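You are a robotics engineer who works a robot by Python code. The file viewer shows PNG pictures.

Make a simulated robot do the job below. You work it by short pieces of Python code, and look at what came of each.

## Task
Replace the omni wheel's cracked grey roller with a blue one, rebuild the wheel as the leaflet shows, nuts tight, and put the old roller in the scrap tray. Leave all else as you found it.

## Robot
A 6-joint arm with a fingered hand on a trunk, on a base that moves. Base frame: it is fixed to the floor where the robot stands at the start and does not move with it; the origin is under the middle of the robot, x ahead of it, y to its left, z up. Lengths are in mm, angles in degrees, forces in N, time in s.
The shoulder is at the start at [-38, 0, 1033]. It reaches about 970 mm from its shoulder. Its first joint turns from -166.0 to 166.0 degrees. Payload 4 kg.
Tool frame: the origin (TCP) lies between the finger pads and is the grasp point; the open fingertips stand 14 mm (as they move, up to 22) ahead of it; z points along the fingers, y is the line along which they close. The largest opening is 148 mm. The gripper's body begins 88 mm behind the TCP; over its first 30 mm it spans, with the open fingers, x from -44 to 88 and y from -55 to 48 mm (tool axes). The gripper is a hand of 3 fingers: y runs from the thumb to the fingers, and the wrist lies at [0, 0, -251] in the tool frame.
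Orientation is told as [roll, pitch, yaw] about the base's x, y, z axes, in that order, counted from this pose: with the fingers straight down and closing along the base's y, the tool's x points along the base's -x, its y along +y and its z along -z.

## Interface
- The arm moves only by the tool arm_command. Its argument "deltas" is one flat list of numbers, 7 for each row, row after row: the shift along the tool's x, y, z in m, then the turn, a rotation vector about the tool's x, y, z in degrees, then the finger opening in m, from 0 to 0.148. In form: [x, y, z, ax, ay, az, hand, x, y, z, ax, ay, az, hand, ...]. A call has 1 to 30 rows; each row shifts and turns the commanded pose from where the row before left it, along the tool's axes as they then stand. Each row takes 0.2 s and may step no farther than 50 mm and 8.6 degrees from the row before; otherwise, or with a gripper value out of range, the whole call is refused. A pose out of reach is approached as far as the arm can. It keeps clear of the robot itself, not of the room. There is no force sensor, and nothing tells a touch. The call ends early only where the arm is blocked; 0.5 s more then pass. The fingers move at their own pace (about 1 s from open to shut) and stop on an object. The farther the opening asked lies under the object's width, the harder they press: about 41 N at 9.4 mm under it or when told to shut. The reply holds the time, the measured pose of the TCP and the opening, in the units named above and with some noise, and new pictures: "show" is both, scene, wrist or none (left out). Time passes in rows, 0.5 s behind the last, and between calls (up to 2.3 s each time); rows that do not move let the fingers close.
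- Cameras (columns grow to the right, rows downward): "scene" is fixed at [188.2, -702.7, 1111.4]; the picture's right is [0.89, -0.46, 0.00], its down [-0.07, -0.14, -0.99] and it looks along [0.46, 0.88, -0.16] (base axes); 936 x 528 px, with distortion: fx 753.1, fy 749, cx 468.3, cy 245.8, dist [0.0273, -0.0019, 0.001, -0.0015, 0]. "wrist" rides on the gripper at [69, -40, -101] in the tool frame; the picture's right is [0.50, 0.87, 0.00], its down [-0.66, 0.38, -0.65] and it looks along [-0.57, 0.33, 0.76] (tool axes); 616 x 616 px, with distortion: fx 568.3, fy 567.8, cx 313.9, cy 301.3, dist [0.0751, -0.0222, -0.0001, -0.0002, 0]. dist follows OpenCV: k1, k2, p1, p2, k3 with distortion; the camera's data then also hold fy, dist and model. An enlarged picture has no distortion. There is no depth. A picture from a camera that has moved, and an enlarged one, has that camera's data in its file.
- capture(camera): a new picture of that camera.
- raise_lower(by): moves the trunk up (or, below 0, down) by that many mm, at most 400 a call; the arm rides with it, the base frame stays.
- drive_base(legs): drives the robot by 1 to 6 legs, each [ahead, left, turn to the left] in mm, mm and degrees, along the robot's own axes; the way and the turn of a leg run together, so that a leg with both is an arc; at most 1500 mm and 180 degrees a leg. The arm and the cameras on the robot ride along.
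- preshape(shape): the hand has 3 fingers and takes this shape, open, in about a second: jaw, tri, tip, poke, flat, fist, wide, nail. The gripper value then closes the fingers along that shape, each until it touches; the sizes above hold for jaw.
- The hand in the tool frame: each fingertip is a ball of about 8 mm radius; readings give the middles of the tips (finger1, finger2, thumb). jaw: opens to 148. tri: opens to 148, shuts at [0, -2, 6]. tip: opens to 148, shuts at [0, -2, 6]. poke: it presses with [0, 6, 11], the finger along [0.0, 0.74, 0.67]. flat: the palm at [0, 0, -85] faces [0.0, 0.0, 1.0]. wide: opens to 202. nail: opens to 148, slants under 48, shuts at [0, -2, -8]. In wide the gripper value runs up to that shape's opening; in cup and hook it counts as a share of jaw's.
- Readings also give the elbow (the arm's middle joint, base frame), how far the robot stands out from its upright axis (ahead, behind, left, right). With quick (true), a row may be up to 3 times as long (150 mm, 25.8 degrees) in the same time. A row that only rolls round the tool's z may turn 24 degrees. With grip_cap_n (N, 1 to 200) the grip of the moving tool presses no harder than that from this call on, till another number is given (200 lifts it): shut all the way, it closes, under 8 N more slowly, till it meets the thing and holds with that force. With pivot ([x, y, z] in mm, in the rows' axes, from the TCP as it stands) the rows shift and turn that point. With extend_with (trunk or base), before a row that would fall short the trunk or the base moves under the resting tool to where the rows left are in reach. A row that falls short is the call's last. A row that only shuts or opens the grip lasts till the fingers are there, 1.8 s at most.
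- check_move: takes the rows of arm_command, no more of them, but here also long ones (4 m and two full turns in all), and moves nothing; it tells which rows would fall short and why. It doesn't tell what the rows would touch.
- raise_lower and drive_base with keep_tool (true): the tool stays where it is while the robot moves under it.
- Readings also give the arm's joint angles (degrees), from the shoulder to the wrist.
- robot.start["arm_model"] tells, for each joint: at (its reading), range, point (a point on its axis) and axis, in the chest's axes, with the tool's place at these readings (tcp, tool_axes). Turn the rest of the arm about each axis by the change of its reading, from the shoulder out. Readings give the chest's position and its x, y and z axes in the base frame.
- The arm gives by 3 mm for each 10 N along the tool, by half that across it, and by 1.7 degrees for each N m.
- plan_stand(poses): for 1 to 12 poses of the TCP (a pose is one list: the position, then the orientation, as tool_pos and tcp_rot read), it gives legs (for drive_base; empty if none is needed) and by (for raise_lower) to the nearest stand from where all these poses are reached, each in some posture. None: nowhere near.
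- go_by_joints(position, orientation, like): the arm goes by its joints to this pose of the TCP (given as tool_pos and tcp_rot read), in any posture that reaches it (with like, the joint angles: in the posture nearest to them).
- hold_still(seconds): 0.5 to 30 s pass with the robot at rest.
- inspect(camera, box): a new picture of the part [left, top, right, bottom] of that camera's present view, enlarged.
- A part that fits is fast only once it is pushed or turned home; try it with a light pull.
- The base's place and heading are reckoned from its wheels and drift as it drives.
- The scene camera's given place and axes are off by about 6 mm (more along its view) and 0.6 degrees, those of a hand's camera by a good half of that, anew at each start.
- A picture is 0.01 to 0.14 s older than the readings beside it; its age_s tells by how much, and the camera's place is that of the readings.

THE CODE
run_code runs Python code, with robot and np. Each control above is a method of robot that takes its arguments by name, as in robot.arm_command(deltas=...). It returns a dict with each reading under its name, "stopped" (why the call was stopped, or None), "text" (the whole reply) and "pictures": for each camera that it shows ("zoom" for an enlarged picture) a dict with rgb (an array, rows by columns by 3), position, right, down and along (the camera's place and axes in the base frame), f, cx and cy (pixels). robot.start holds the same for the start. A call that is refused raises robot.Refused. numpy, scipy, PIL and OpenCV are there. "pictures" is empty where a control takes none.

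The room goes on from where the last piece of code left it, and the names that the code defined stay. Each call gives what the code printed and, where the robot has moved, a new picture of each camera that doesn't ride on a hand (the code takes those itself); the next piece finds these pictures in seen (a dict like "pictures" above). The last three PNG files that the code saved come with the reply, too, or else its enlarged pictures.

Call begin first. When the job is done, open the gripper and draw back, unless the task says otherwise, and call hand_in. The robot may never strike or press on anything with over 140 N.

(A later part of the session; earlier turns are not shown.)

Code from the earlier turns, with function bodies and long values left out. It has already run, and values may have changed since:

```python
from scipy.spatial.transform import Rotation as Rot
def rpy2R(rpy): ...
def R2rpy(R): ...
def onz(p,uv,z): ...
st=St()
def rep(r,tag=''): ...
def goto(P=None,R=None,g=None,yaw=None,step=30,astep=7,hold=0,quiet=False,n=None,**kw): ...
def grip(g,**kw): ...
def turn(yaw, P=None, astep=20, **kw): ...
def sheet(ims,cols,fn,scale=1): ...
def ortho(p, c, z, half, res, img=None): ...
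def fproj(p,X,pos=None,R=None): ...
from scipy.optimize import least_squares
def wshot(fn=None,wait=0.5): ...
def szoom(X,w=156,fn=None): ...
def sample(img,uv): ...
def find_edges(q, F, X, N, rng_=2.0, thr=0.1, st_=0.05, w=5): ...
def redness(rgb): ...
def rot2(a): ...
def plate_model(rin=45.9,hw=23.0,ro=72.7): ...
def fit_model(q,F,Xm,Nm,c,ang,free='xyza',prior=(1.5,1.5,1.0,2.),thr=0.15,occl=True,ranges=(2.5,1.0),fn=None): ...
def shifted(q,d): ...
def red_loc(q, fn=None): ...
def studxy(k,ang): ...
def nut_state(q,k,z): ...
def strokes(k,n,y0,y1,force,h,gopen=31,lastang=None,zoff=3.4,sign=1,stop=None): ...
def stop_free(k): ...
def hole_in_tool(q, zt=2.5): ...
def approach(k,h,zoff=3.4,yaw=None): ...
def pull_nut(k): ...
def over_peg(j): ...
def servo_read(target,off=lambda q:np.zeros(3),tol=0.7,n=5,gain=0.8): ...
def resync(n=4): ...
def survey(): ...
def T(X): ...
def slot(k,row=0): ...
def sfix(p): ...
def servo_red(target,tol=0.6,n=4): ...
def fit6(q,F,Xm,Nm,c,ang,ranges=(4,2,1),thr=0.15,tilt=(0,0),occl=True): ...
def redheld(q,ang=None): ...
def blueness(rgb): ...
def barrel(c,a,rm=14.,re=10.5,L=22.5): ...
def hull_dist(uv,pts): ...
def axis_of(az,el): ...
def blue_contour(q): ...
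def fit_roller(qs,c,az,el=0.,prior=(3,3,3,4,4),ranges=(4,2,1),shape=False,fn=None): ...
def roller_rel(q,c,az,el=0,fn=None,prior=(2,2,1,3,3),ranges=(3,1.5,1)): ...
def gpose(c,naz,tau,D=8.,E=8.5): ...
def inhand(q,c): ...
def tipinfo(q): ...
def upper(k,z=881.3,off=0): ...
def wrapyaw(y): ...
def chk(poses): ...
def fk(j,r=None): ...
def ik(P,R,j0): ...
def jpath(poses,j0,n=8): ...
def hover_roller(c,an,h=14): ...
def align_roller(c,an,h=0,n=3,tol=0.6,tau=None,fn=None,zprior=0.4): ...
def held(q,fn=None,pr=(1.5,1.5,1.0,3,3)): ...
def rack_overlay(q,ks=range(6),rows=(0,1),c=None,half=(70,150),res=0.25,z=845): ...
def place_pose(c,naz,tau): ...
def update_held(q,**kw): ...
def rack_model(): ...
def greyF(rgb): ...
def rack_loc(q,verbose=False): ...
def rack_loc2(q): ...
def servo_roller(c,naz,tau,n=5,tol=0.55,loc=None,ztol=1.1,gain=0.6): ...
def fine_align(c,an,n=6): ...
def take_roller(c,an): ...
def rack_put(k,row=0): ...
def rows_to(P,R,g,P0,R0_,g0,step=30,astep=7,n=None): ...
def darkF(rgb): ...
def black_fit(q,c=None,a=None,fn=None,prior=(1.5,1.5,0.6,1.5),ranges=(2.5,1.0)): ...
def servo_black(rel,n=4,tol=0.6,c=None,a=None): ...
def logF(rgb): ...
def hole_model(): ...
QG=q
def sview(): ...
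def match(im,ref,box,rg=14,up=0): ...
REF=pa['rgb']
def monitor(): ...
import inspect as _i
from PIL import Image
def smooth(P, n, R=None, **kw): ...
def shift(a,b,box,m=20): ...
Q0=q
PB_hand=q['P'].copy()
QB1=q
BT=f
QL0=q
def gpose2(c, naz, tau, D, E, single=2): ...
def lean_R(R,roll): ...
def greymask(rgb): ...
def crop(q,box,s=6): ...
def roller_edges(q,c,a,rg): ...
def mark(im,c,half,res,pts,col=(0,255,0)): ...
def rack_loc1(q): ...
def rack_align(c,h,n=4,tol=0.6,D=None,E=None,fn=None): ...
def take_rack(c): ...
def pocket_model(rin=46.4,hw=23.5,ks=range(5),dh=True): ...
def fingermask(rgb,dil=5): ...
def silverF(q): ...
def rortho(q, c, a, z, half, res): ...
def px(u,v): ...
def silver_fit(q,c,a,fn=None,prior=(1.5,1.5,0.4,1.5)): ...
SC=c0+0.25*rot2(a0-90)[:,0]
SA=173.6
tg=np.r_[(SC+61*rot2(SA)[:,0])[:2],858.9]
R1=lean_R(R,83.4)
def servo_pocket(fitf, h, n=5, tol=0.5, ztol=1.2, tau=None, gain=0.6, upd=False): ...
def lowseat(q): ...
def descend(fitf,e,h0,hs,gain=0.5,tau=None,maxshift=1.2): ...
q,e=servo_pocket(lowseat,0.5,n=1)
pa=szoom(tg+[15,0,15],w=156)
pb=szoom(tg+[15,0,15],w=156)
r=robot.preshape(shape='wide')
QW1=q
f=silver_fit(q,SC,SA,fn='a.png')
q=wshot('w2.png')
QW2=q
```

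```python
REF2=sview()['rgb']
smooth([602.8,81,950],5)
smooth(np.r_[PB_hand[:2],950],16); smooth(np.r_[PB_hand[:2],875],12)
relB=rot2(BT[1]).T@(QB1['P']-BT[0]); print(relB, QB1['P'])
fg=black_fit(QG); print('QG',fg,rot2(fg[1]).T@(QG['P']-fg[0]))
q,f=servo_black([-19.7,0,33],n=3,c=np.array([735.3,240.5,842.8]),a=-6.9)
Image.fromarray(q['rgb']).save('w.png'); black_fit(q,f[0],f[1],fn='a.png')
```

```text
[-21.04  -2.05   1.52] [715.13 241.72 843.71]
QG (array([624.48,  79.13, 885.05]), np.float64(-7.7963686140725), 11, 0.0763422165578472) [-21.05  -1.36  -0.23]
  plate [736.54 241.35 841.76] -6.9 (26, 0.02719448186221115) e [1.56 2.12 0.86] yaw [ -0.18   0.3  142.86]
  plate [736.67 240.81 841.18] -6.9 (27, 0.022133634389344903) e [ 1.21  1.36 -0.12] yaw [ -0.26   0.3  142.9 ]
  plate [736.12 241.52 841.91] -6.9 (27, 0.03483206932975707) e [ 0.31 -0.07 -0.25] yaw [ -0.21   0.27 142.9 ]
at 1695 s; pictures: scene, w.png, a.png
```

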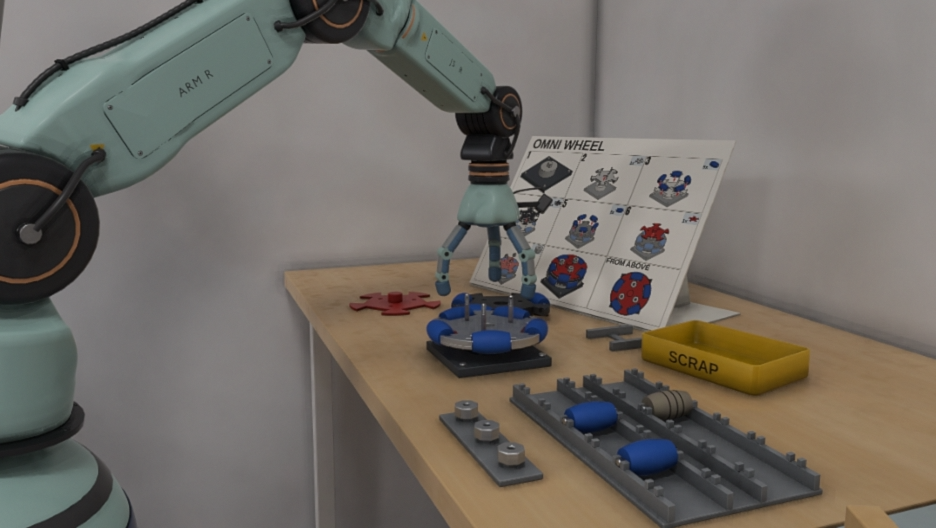

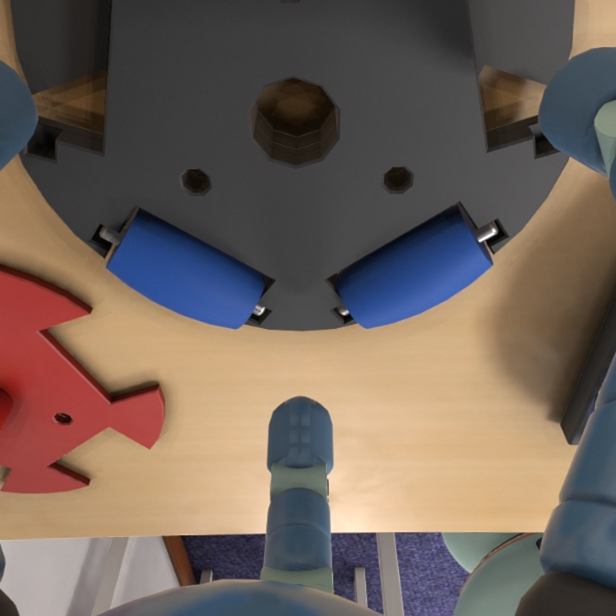

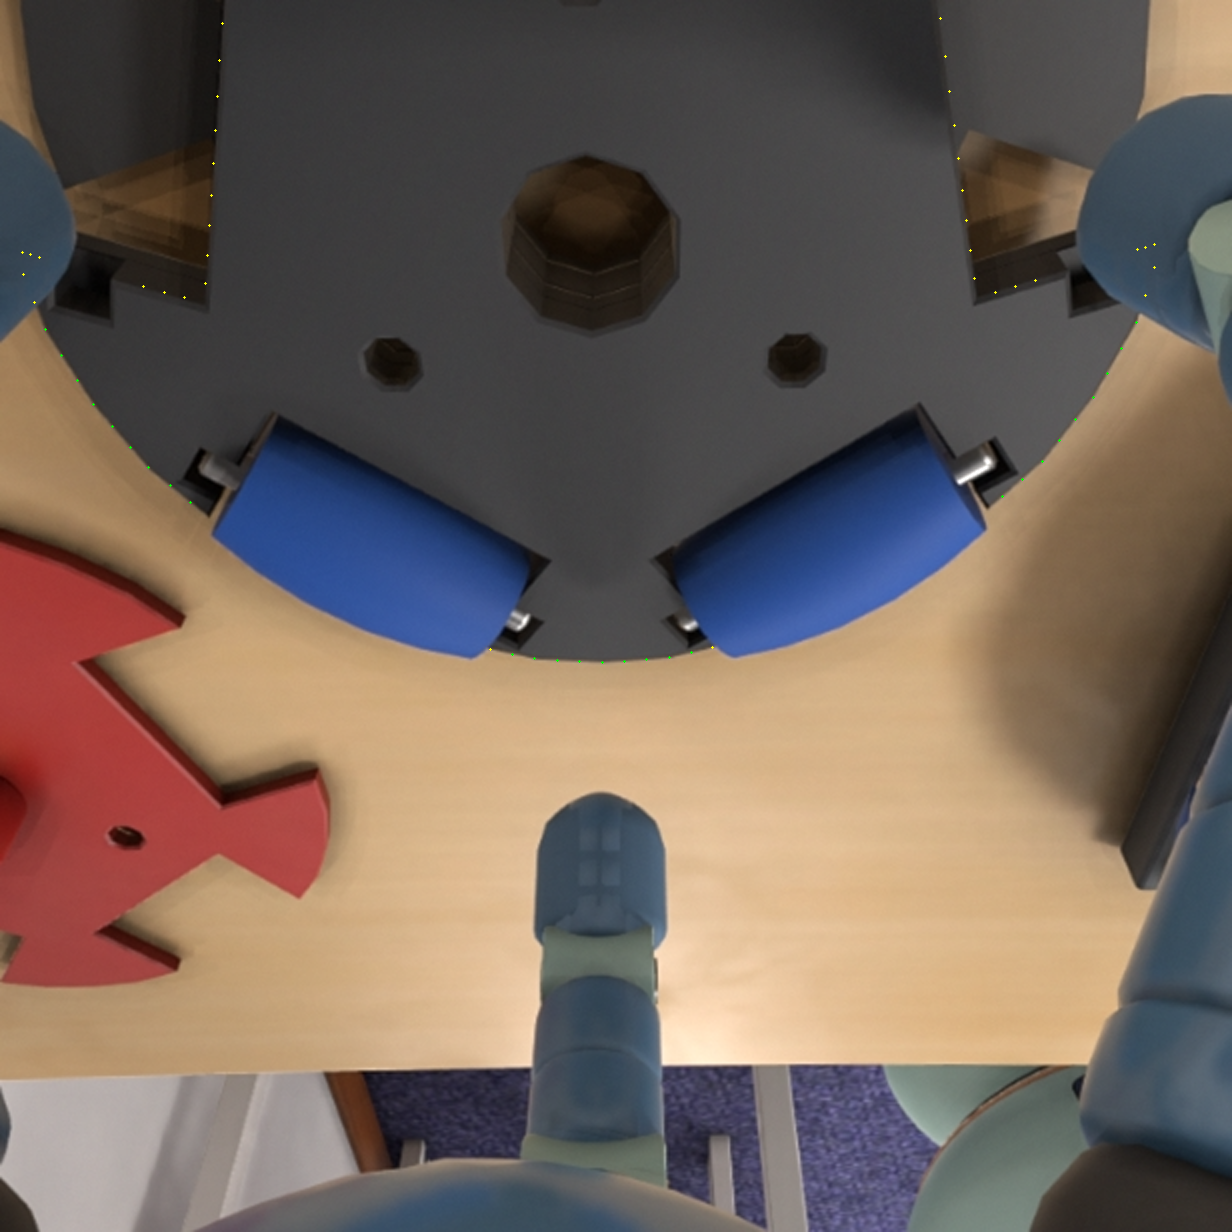

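```python
goto(st.P+rot2(-6.9)@[-0.8,-1.0,0]+[0,0,-14],step=4,quiet=True)
q,f=servo_black([-20.6,-1.2,19],n=3,c=np.array([736.3,241.2,842.0]),a=-6.9)
goto(st.P+[0,0,843.6-q['P'][2]],step=3,quiet=True)
q,f=servo_black([-20.6,-1.2,1.5],n=2,tol=0.9,c=np.array([736.3,241.2,842.0]),a=-6.9); print(q['P'])
Image.fromarray(q['rgb']).save('w0.png')
grip(0,grip_cap_n=12); q=wshot(); qa=q
goto(st.P+[0,0,6],step=1.5,quiet=True); q=wshot('w.png'); print(q['P'],R2rpy(q['R']),tipinfo(q))
for qq in (qa,q): print([shift(Q0['rgb'],qq['rgb'],b) for b in [(140,220,200,275),(380,220,440,275),(215,335,270,392)]])
```

```text
plate [736.58 241.7  842.27] -6.9 (26, 0.03273881467098462) e [-0.45 -0.7  -1.04] yaw [ -0.27   0.28 142.91]
  plate [736.1  241.2  842.52] -6.9 (27, 0.03741111911479464) e [-1.12 -0.45  0.23] yaw [ -0.22   0.24 142.92]
  plate [736.38 240.69 841.54] -6.9 (25, 0.03199381333173492) e [ 0.25 -0.03  0.2 ] yaw [ -0.25   0.26 142.88]
  plate [736.05 241.48 841.85] -6.9 (20, 0.03561764724776113) e [ 0.61 -0.32  0.22] yaw [ -0.2    0.31 142.88]
[714.85 243.08 843.13]
grip 102.7 tips [[50.5, 29.3, 5.8], [-49.9, 28.3, 6.2], [-0.2, -61.4, 5.7]] pos [714.1, 243.0, 843.2] [-0.3, 0.3, 142.9]
[715.21 242.32 849.56] [ -0.19   0.17 142.93] w 99.6 r [58.4 56.3 61.4] z [5.8 5.6 5.7]
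[array([-0.36, -1.21,  0.99]), array([ 1.72, -2.05,  1.  ]), array([ 0.93, -0.76,  0.99])]
[array([-0.6 , -2.79,  0.99]), array([ 1.39, -4.01,  1.  ]), array([ 1.17, -1.64,  0.99])]
at 1705 s; pictures: scene, w0.png, w.png
```

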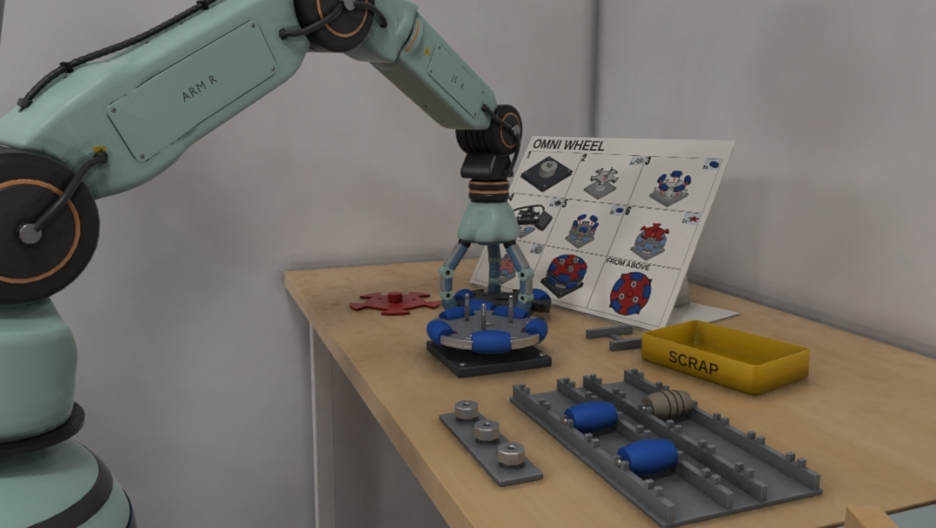

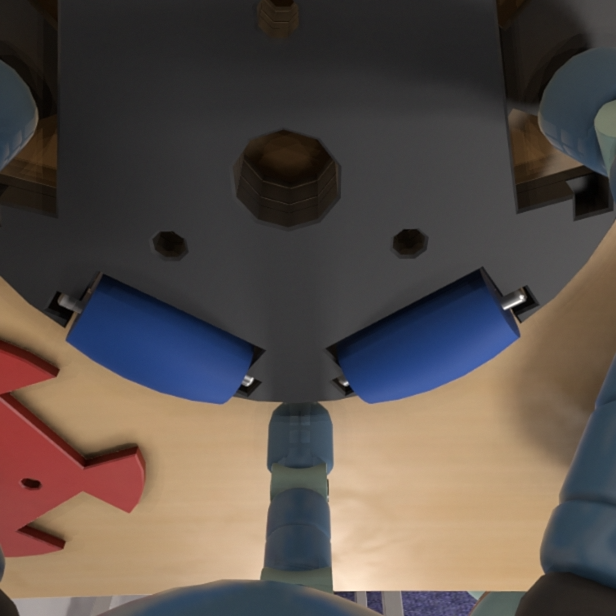

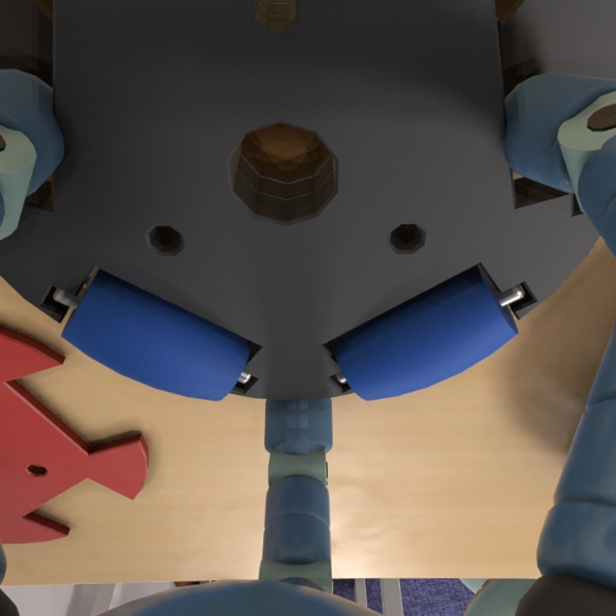

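```python
smooth([st.P[0],st.P[1],948],16); smooth([602.5,81,948],24); smooth([602.5,81,930],8)
q=wshot('w.png'); Image.fromarray(QG['rgb']).save('a.png')
print(QG['P'],R2rpy(QG['R']),q['P'],R2rpy(q['R']))
s1,s2,b,im=monitor(); print(s1,s2,b, match(REF2,REF,(255,400,420,450)),match(REF2,REF,(590,395,745,445)))
sheet([REF,im],1,'b.png')
```

```text
[603.44  80.64 884.82] [  0.21   0.01 143.34] [603.3   81.53 929.43] [ -0.19   0.19 142.87]
[ 0.32 -0.08  0.99] [0.16 0.08 0.99] [ 1.03 45.93  0.94] [ 0.32 -0.08  0.99] [0.16 0.08 0.99]
at 1715 s; pictures: scene, w.png, a.png, b.png
```

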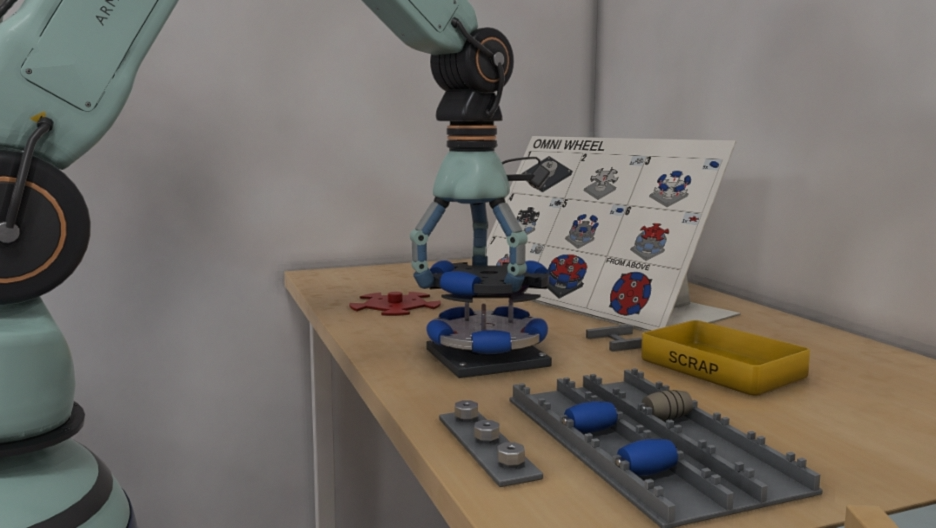

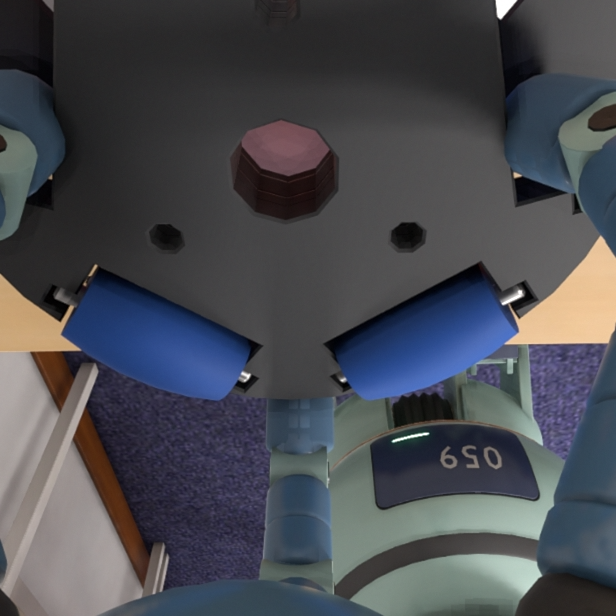

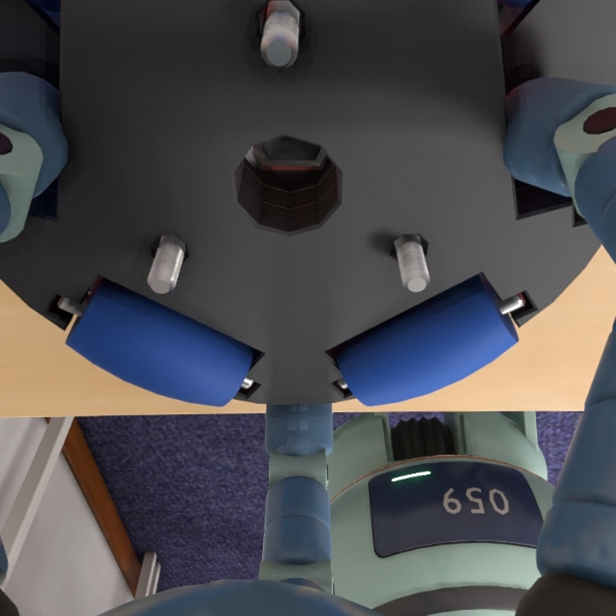

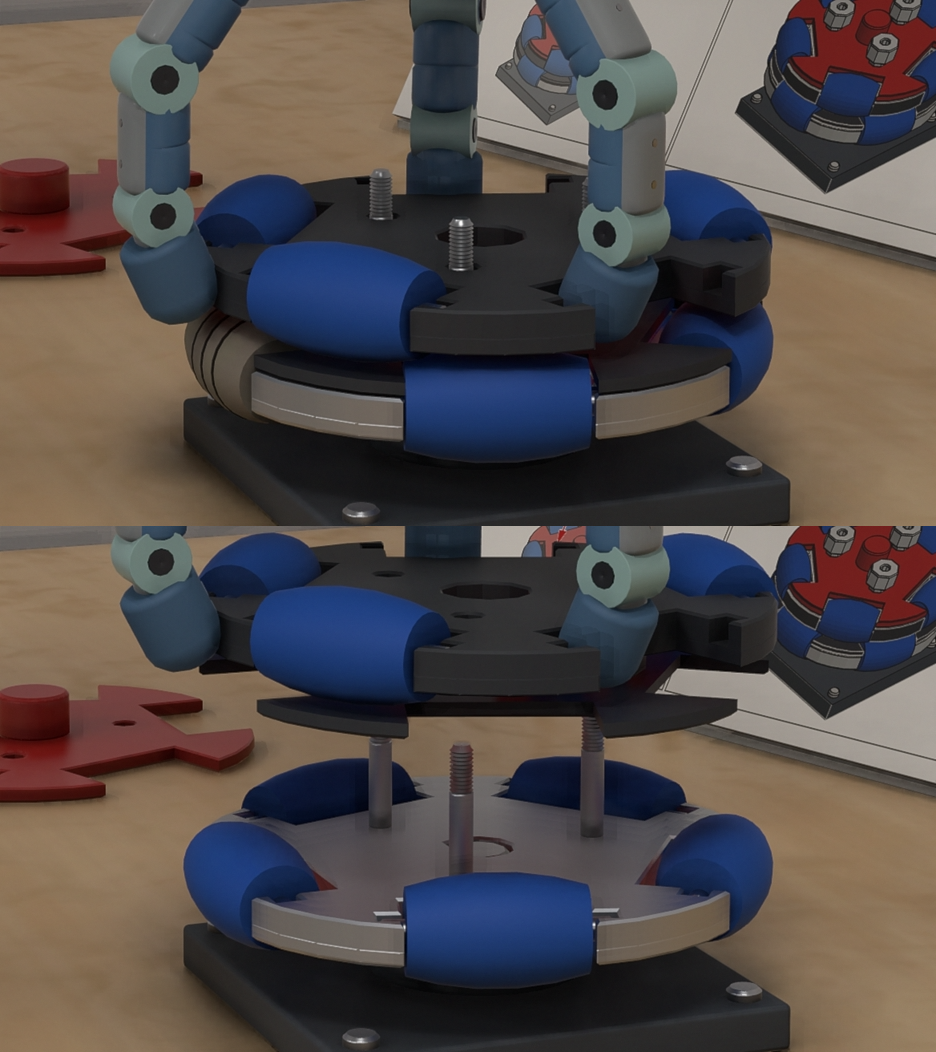

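```python
ZT=843.3
feat=[(166,240),(408,238),(275,14),(236,150),(335,150),(240,205),(330,205),(285,222),(285,128),(97,270),(262,348),(324,345),(481,266),(514,206),(53,208),(528,288),(52,290),(256,380),(333,378)]
def track(qr,pts,q,half=11,m=16):
    out=[]
    for u,v in pts:
        u=int(u);v=int(v); s=shift(np.clip(qr['rgb'],0,110),np.clip(q['rgb'],0,110),(max(u-half,0),max(v-half,0),u+half,v+half),m); out.append([u+s[0],v+s[1],s[2]])
    return np.array(out)
XM=np.array([onz(qa,f_,ZT) for f_ in feat])
def hole_c(q,u,z):
    im=ortho(q,onz(q,u,z)[:2],z,7,0.05); return im
sheet([hole_c(qa,u,ZT) for u in [(276,17),(166,241),(408,240)]]+[hole_c(QG,u,885) for u in [(280,24),(171,246),(411,246)]],3,'a.png')
def pnp(q,XM,tr,x0):
    ok=tr[:,2]>0.85; c=XM.mean(0)
    W=lambda x,X:(X-c)@Rot.from_rotvec(x[3:],degrees=True).as_matrix().T+c+x[:3]
    s=least_squares(lambda x:(fproj(q,W(x,XM))-tr[:,:2])[ok].ravel()/0.3,np.r_[x0,0,0,0],loss='cauchy')
    return (lambda X:W(s.x,np.array(X,float))),s.x,int(ok.sum()),np.round(np.median(np.abs(s.fun))*0.3,2)
for nm,qq in (('QG',QG),('now',q)):
    tr=track(qa,feat,qq); W,x,n,res=pnp(qq,XM,tr,qq['P']-qa['P']); print(nm,x,n,res); print(np.round(tr[:,2],2))
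print([onz(qa,u,ZT) for u in [(276,17),(166,241),(408,240)]],[onz(QG,u,885) for u in [(280,24),(171,246),(411,246)]])
```

```text
QG [-113.28 -162.85   42.15   -0.04    0.04    0.37] 16 0.15
[0.54 0.46 0.2  0.88 0.99 0.99 0.99 0.99 0.98 0.88 0.98 0.98 0.98 0.99 0.96 0.98 0.96 0.97 0.96]
now [-110.8  -161.7    86.      0.15    0.43    0.13] 16 0.13
[ 0.97  0.91  0.41  0.92  0.96  0.99  1.    0.99 -0.07  0.73  0.98  0.98  0.97  0.99  0.98  0.96  0.95  0.97  0.97]
[array([767.73, 237.94, 843.3 ]), array([725.23, 270.58, 843.3 ]), array([718.41, 216.17, 843.3 ])] [array([655.43,  75.37, 885.  ]), array([612.26, 107.51, 885.  ]), array([605.47,  53.05, 885.  ])]
at 1715 s; pictures: a.png
```

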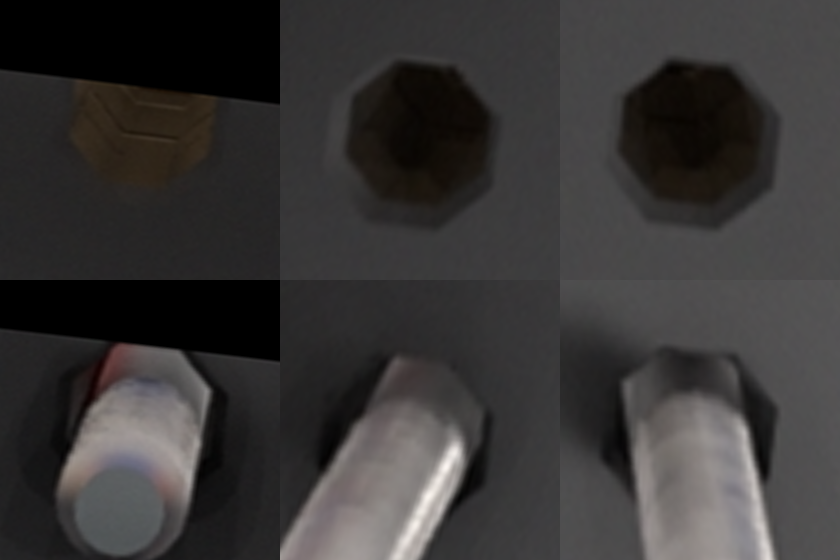

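```python
trG=track(qa,feat,QG); WG,xG,_,_=pnp(QG,XM,trG,QG['P']-qa['P'])
HC=np.array([737.4,241.7,ZT])
def edge_x(q):
    # where the table's front edge appears, as x at y=80
    f=q['rgb'].astype(np.float32); F=(f[...,0]-f[...,2])/255
    ys=np.r_[np.arange(-60,10,3.),np.arange(150,220,3.)]; X=np.c_[EX0+ES*(ys-80),ys,np.full(len(ys),821.)]
    uv,ok,off=find_edges(q,F,X,np.tile([-1.,0,0],(len(X),1)),4.0,0.2)
    if ok.sum()<5: return np.nan,0
    o=off[ok]; a=o[ys[ok]<80]; b=o[ys[ok]>80]
    return -np.mean([np.median(z) for z in (a,b) if len(z)]),int(ok.sum()),[round(float(np.median(z)),2) for z in (a,b) if len(z)]
a_,b_=onz(QW2,(5,346),821),onz(QW2,(600,336),821); ES=(a_[0]-b_[0])/(a_[1]-b_[1]); EX0=a_[0]+ES*(80-a_[1]); print(a_,b_,ES,EX0)
print([edge_x(z) for z in (QW1,QW2,QL0,QG,q)])
def plate_now():
    q=wshot(); tr=track(qa,feat,q); W,x,n,res=pnp(q,XM,tr,q['P']-qa['P'])
    d=W(HC)-WG(HC); ro=x[3:]-xG[3:]; hv=q['R'].T@(W(HC)-q['P']); Rin=Rot.from_matrix(q['R'].T@Rot.from_rotvec(x[3:],degrees=True).as_matrix()@qa['R']).as_rotvec(degrees=True)
    s1,s2,b,im=monitor(); print(' d',d,'rot',ro,'edge',edge_x(q)[0].round(2),'scene',b,'wheel',s1[:2],s2[:2],'inhand',hv,Rin,'z',q['P'][2].round(1),st.P[2].round(1))
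    return q,d,ro,b,im,hv
q,d,ro,b,im,hv=plate_now()
goto(st.P+[-2.2,-0.8,-4],R=Rot.from_rotvec([-ro[0],-ro[1],0.3-ro[2]],degrees=True).as_matrix()@st.R,n=4,quiet=True)
q,d,ro,b,im,hv=plate_now()
```

```text
[484.3  256.83 821.  ] [447.88 -58.59 821.  ] 0.1154521560930132 463.88346751703494
[(nan, 0), (nan, 0), (nan, 0), (np.float64(1.1804143495857815), 7, [-1.18]), (np.float64(1.7276801363565109), 12, [-1.73])]
 d [ 2.45  1.07 43.72] rot [ 0.22  0.38 -0.24] edge 1.74 scene [ 1.03 45.93  0.94] wheel [ 0.32 -0.08] [0.16 0.08] inhand [ 19.47 -12.87   0.37] [-0.16 -0.33 -0.16] z 929.4 930.0
Traceback (most recent call last):
  File "code123", line 21, in <module>
    q,d,ro,b,im,hv=plate_now()
                   ~~~~~~~~~^^
  File "code123", line 17, in plate_now
    s1,s2,b,im=monitor(); print(' d',d,'rot',ro,'edge',edge_x(q)[0].round(2),'scene',b,'wheel',s1[:2],s2[:2],'inhand',hv,Rin,'z',q['P'][2].round(1),st.P[2].round(1))
                                                       ^^^^^^^^^^^^^^^^^^
AttributeError: 'float' object has no attribute 'round'
at 1717 s; pictures: scene, 2640_zoom.png, 2644_zoom.png
```

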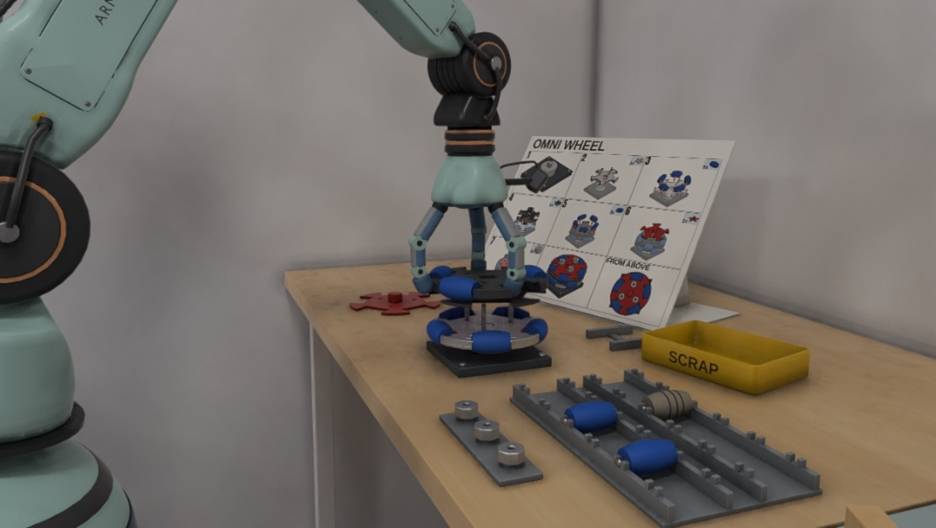

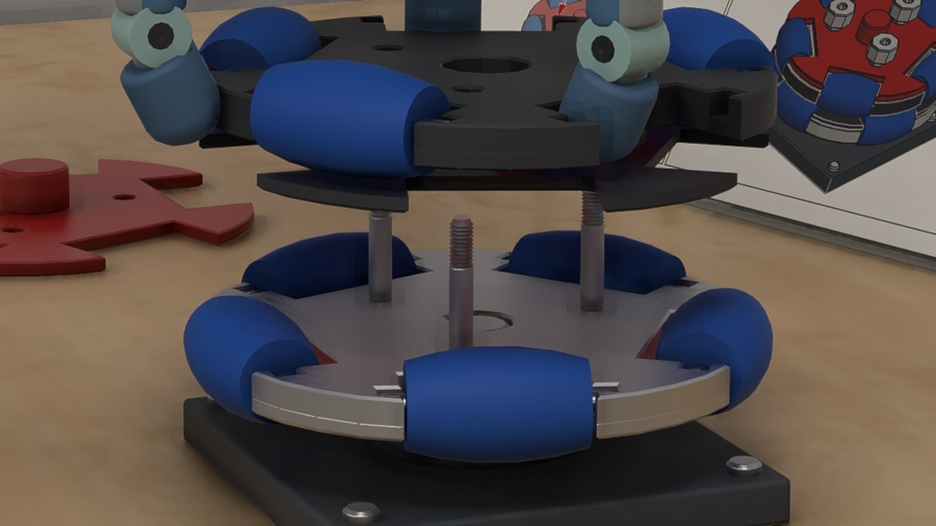

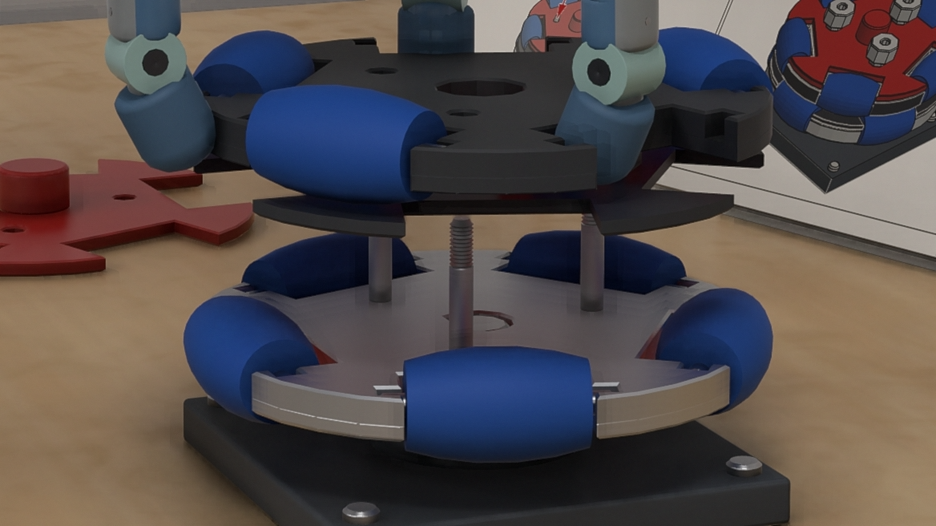

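```python
def edge_x(q):
    f=q['rgb'].astype(np.float32); F=(f[...,0]-f[...,2])/255; F[fingermask(q['rgb'],3)]=np.nan
    ys=np.r_[np.arange(-60,10,2.),np.arange(150,260,2.)]; X=np.c_[EX0+ES*(ys-80),ys,np.full(len(ys),821.)]
    uv,ok,off=find_edges(q,F,X,np.tile([-1.,0,0],(len(X),1)),4.0,0.06,w=12)
    if ok.sum()<5: return np.float64('nan'),0
    o=off[ok]; a=o[ys[ok]<80]; b=o[ys[ok]>80]
    return -np.mean([np.median(z) for z in (a,b) if len(z)]),int(ok.sum()),[round(float(np.median(z)),2) for z in (a,b) if len(z)]
for z in (QW1,QW2,QL0,QG): print(edge_x(z))
q,d,ro,b,im,hv=plate_now(); print(edge_x(q))
Image.fromarray(q['rgb']).save('w.png')
```

```text
(np.float64(1.122902875649753), 83, [-1.45, -0.79])
(np.float64(-0.1406386965885611), 82, [-0.21, 0.49])
(np.float64(-0.31778539558871044), 80, [-0.06, 0.69])
(np.float64(0.7687799508916329), 61, [-1.08, -0.46])
 d [-0.67 -0.36 39.79] rot [-0.1   0.07  0.26] edge -1.1 scene [ 0.16 39.75  0.95] wheel [ 0.32 -0.08] [0.16 0.08] inhand [ 19.48 -12.89   0.36] [-0.17 -0.27 -0.14] z 925.4 926.0
(np.float64(-1.096952034300175), 42, [0.61, 1.58])
at 1718 s; pictures: scene, w.png
```

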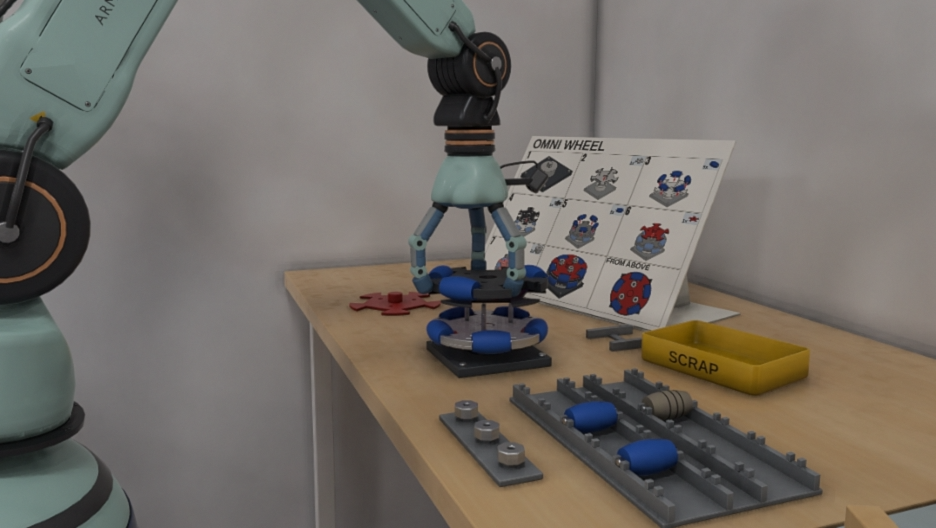

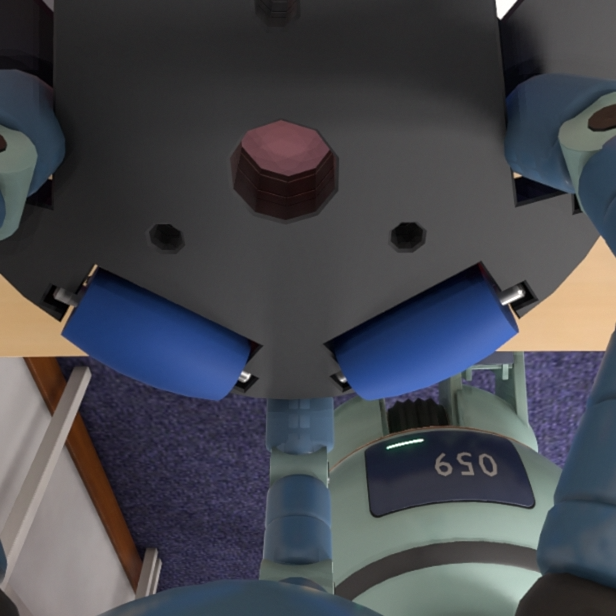

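```python
hv0=hv.copy()
for i in range(6):
    goto(st.P+[0,0,-2],step=1,quiet=True); q,d,ro,b,im,hv=plate_now()
    if abs(hv[2]-hv0[2])>0.7 or q['P'][2]-st.P[2]>1.6: print('stop'); break
Image.fromarray(im).save('a.png'); Image.fromarray(q['rgb']).save('w.png')
```

```text
d [-0.17  0.52 37.73] rot [-0.08  0.04  0.19] edge 0.31 scene [ 0.24 38.68  0.96] wheel [ 0.32 -0.08] [0.16 0.08] inhand [ 19.47 -12.86   0.36] [-0.12 -0.28 -0.13] z 923.3 924.0
 d [-0.82  0.35 35.53] rot [-0.08  0.02  0.22] edge 0.17 scene [-0.48 36.3   0.95] wheel [ 0.32 -0.08] [0.16 0.08] inhand [ 19.47 -12.88   0.34] [-0.14 -0.26 -0.14] z 921.1 922.0
 d [-0.39  0.98 33.15] rot [-0.31  0.35  0.09] edge 0.75 scene [-0.48 34.9   0.95] wheel [ 0.32 -0.08] [0.16 0.08] inhand [ 19.44 -12.85   0.77] [-0.57 -0.38 -0.01] z 919.1 920.0
 d [-0.51  0.92 30.28] rot [-0.3   0.39  0.11] edge 0.08 scene [-0.24 31.77  0.95] wheel [ 0.32 -0.08] [0.16 0.08] inhand [ 19.44 -12.85   0.77] [-0.57 -0.38 -0.  ] z 916.3 918.0
 d [-1.36 -1.24 28.25] rot [-0.36  0.39  0.07] edge -0.17 scene [-0.16 29.38  0.96] wheel [ 0.32 -0.08] [0.16 0.08] inhand [ 19.44 -12.83   0.78] [-0.55 -0.4  -0.  ] z 914.2 916.0
 d [-0.25  0.23 26.82] rot [-0.44  0.38  0.14] edge -0.35 scene [ 0.   27.41  0.96] wheel [ 0.32 -0.08] [0.16 0.08] inhand [ 19.42 -12.94   0.79] [-0.62 -0.37 -0.13] z 912.8 914.0
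at 1725 s; pictures: scene, a.png, w.png
```

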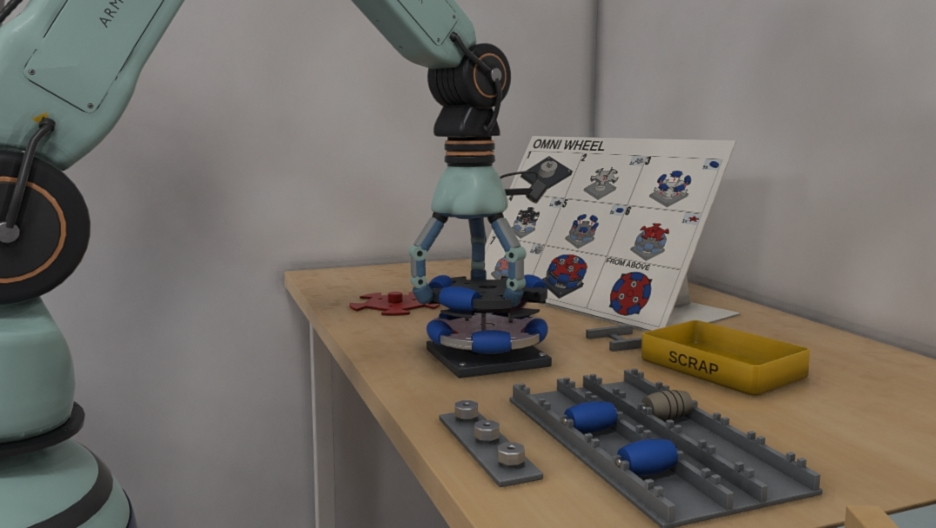

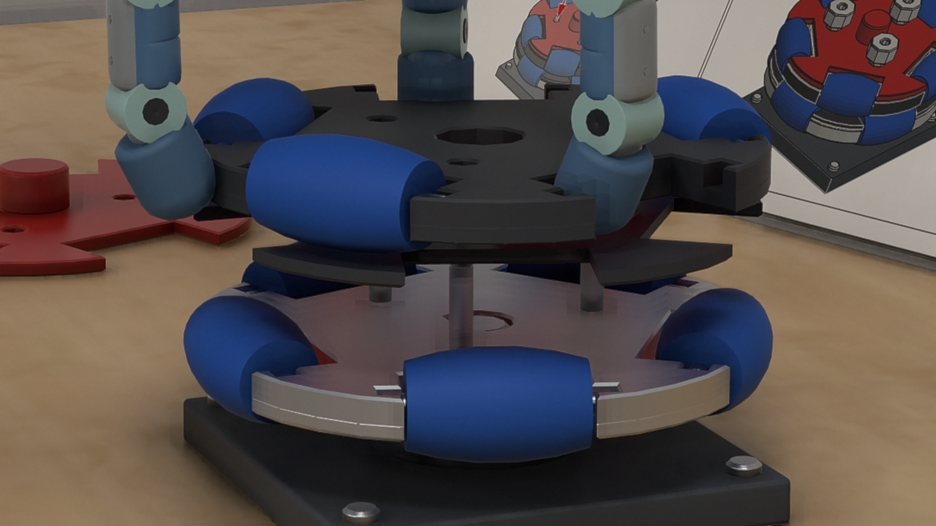

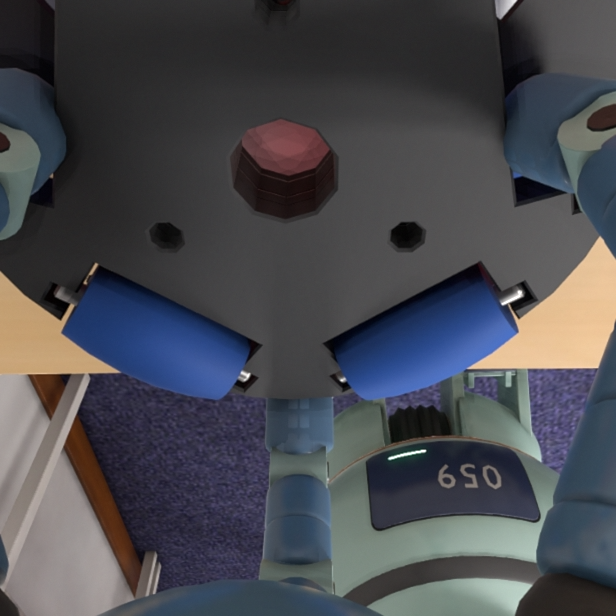

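```python
hv0=hv.copy()
for dz in [3.5,3.5,3.5,3.5,3,3,2.5,2,1.5]:
    goto(st.P+[0,0,-dz],step=1.2,quiet=True); q,d,ro,b,im,hv=plate_now()
    if abs(hv[2]-hv0[2])>0.8 or q['P'][2]-st.P[2]>1.3: print('stop'); break
Image.fromarray(im).save('a.png'); Image.fromarray(q['rgb']).save('w.png')
```

```text
d [-0.21  0.26 22.85] rot [-0.39  0.36  0.1 ] edge 0.49 scene [ 0.4  24.12  0.95] wheel [ 0.32 -0.08] [0.16 0.08] inhand [ 19.42 -12.92   0.79] [-0.56 -0.36 -0.06] z 908.8 910.5
 d [-0.67  0.54 19.5 ] rot [-0.09  0.07  0.21] edge -0.44 scene [-0.16 19.42  0.97] wheel [0.16 0.  ] [0.08 0.08] inhand [ 19.33 -12.74   0.45] [-0.14 -0.29 -0.13] z 905.2 907.0
 d [-0.53 -0.31 15.13] rot [-0.22  0.08  0.18] edge 0.93 scene [-0.16 15.88  0.99] wheel [0.16 0.  ] [0.08 0.08] inhand [ 19.34 -12.82   0.52] [-0.27 -0.26 -0.17] z 900.9 903.5
 d [-0.68  0.89 12.49] rot [-0.15  0.15  0.17] edge -0.02 scene [-0.08 12.84  0.98] wheel [0.16 0.  ] [0.08 0.08] inhand [ 19.37 -12.78   0.59] [-0.25 -0.32 -0.12] z 898.3 900.0
 d [-0.58  0.34  9.89] rot [-0.03  0.25  0.16] edge 0.15 scene [ 0.4  10.37  0.99] wheel [0.24 0.  ] [0.16 0.08] inhand [ 19.13 -12.81   0.53] [-0.21 -0.42 -0.04] z 895.7 897.0
 d [-0.94 -0.76  7.4 ] rot [-0.12  0.14  0.03] edge 0.42 scene [-0.48  7.33  0.99] wheel [0.24 0.  ] [0.16 0.08] inhand [ 19.32 -12.8    0.52] [-0.23 -0.34  0.01] z 893.1 894.0
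 d [-0.44  1.16  4.11] rot [-0.13  0.13  0.09] edge 0.53 scene [-0.87  3.87  0.99] wheel [0.24 0.  ] [0.16 0.08] inhand [ 19.33 -12.81   0.52] [-0.26 -0.3  -0.03] z 889.8 891.5
 d [-0.23  0.44  1.99] rot [-0.16  0.16  0.06] edge 0.53 scene [-0.71  1.73  0.99] wheel [0.24 0.  ] [0.16 0.08] inhand [ 19.35 -12.78   0.55] [-0.23 -0.34 -0.  ] z 887.8 889.5
 d [-1.01  0.52  0.69] rot [-0.04  0.19 -0.03] edge -0.13 scene [-0.63  0.74  0.99] wheel [0.24 0.  ] [0.16 0.08] inhand [ 19.36 -12.72   0.59] [-0.16 -0.39  0.07] z 886.5 888.0
at 1737 s; pictures: scene, a.png, w.png
```

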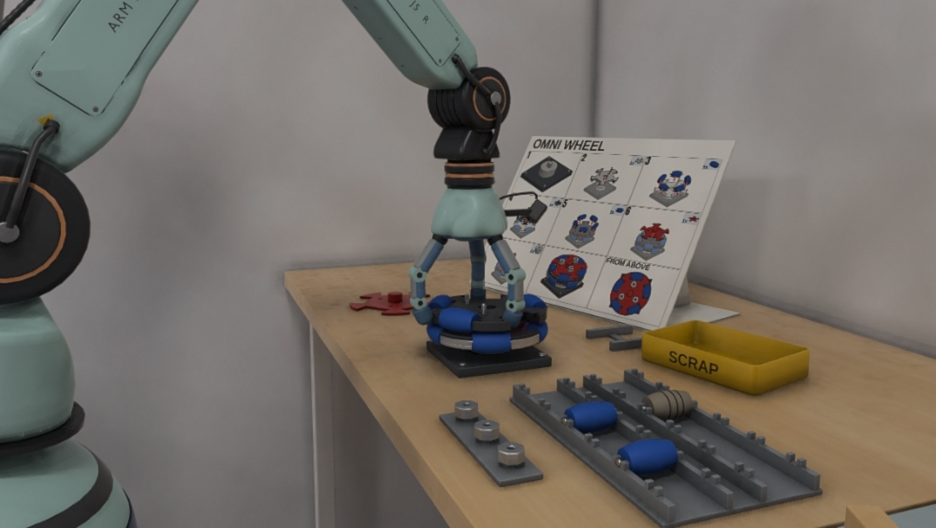

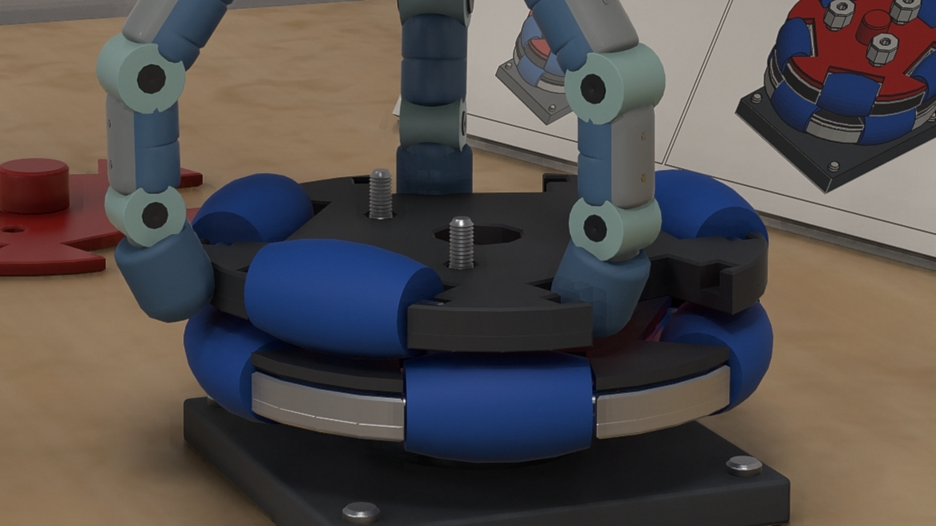

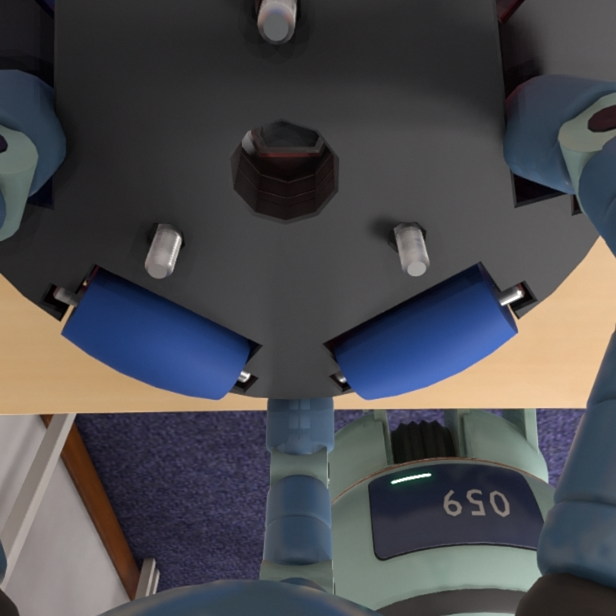

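```python
goto(st.P+[0.7,-0.3,-1.2],n=2,quiet=True); q,d,ro,b,im,hv=plate_now()
if b[1]>0.25:
    goto(st.P+[0,0,-0.8],n=1,quiet=True); q,d,ro,b,im,hv=plate_now()
grip(108); grip(120)
s1,s2,b,im=monitor(); print(s1,s2,b)
smooth(st.P+[0,0,60],12)
s1,s2,b,im=monitor(); print(s1,s2,b); Image.fromarray(im).save('a.png')
smooth([650,76,965],10)
q=wshot('w.png'); QB2=q; print(black_fit(q,fn='b.png'))
```

```text
d [ 0.24 -0.57  0.68] rot [ 0.09 -0.13  0.08] edge 0.3 scene [0.16 0.   0.99] wheel [0.16 0.  ] [0.16 0.08] inhand [ 19.45 -12.4    0.15] [ 0.06 -0.2  -0.03] z 886.0 886.8
grip 107.9 tips [[53.6, 31.5, 6.0], [-53.1, 30.9, 6.4], [-0.1, -62.5, 5.6]] pos [600.7, 81.5, 885.1] [-0.2, 0.7, 143.3]
grip 118.2 tips [[59.9, 34.6, 6.4], [-59.5, 34.3, 6.4], [0.8, -67.9, 6.2]] pos [600.6, 81.4, 885.1] [-0.2, 0.7, 143.3]
[0.16 0.   1.  ] [0.16 0.08 1.  ] [0.16 0.   0.99]
[0.16 0.   1.  ] [0.16 0.08 1.  ] [0.16 0.   0.98]
(array([624.14,  78.82, 884.45]), np.float64(-6.901440789932685), 34, 0.046129331663190803)
at 1745 s; pictures: scene, a.png, w.png, b.png
```

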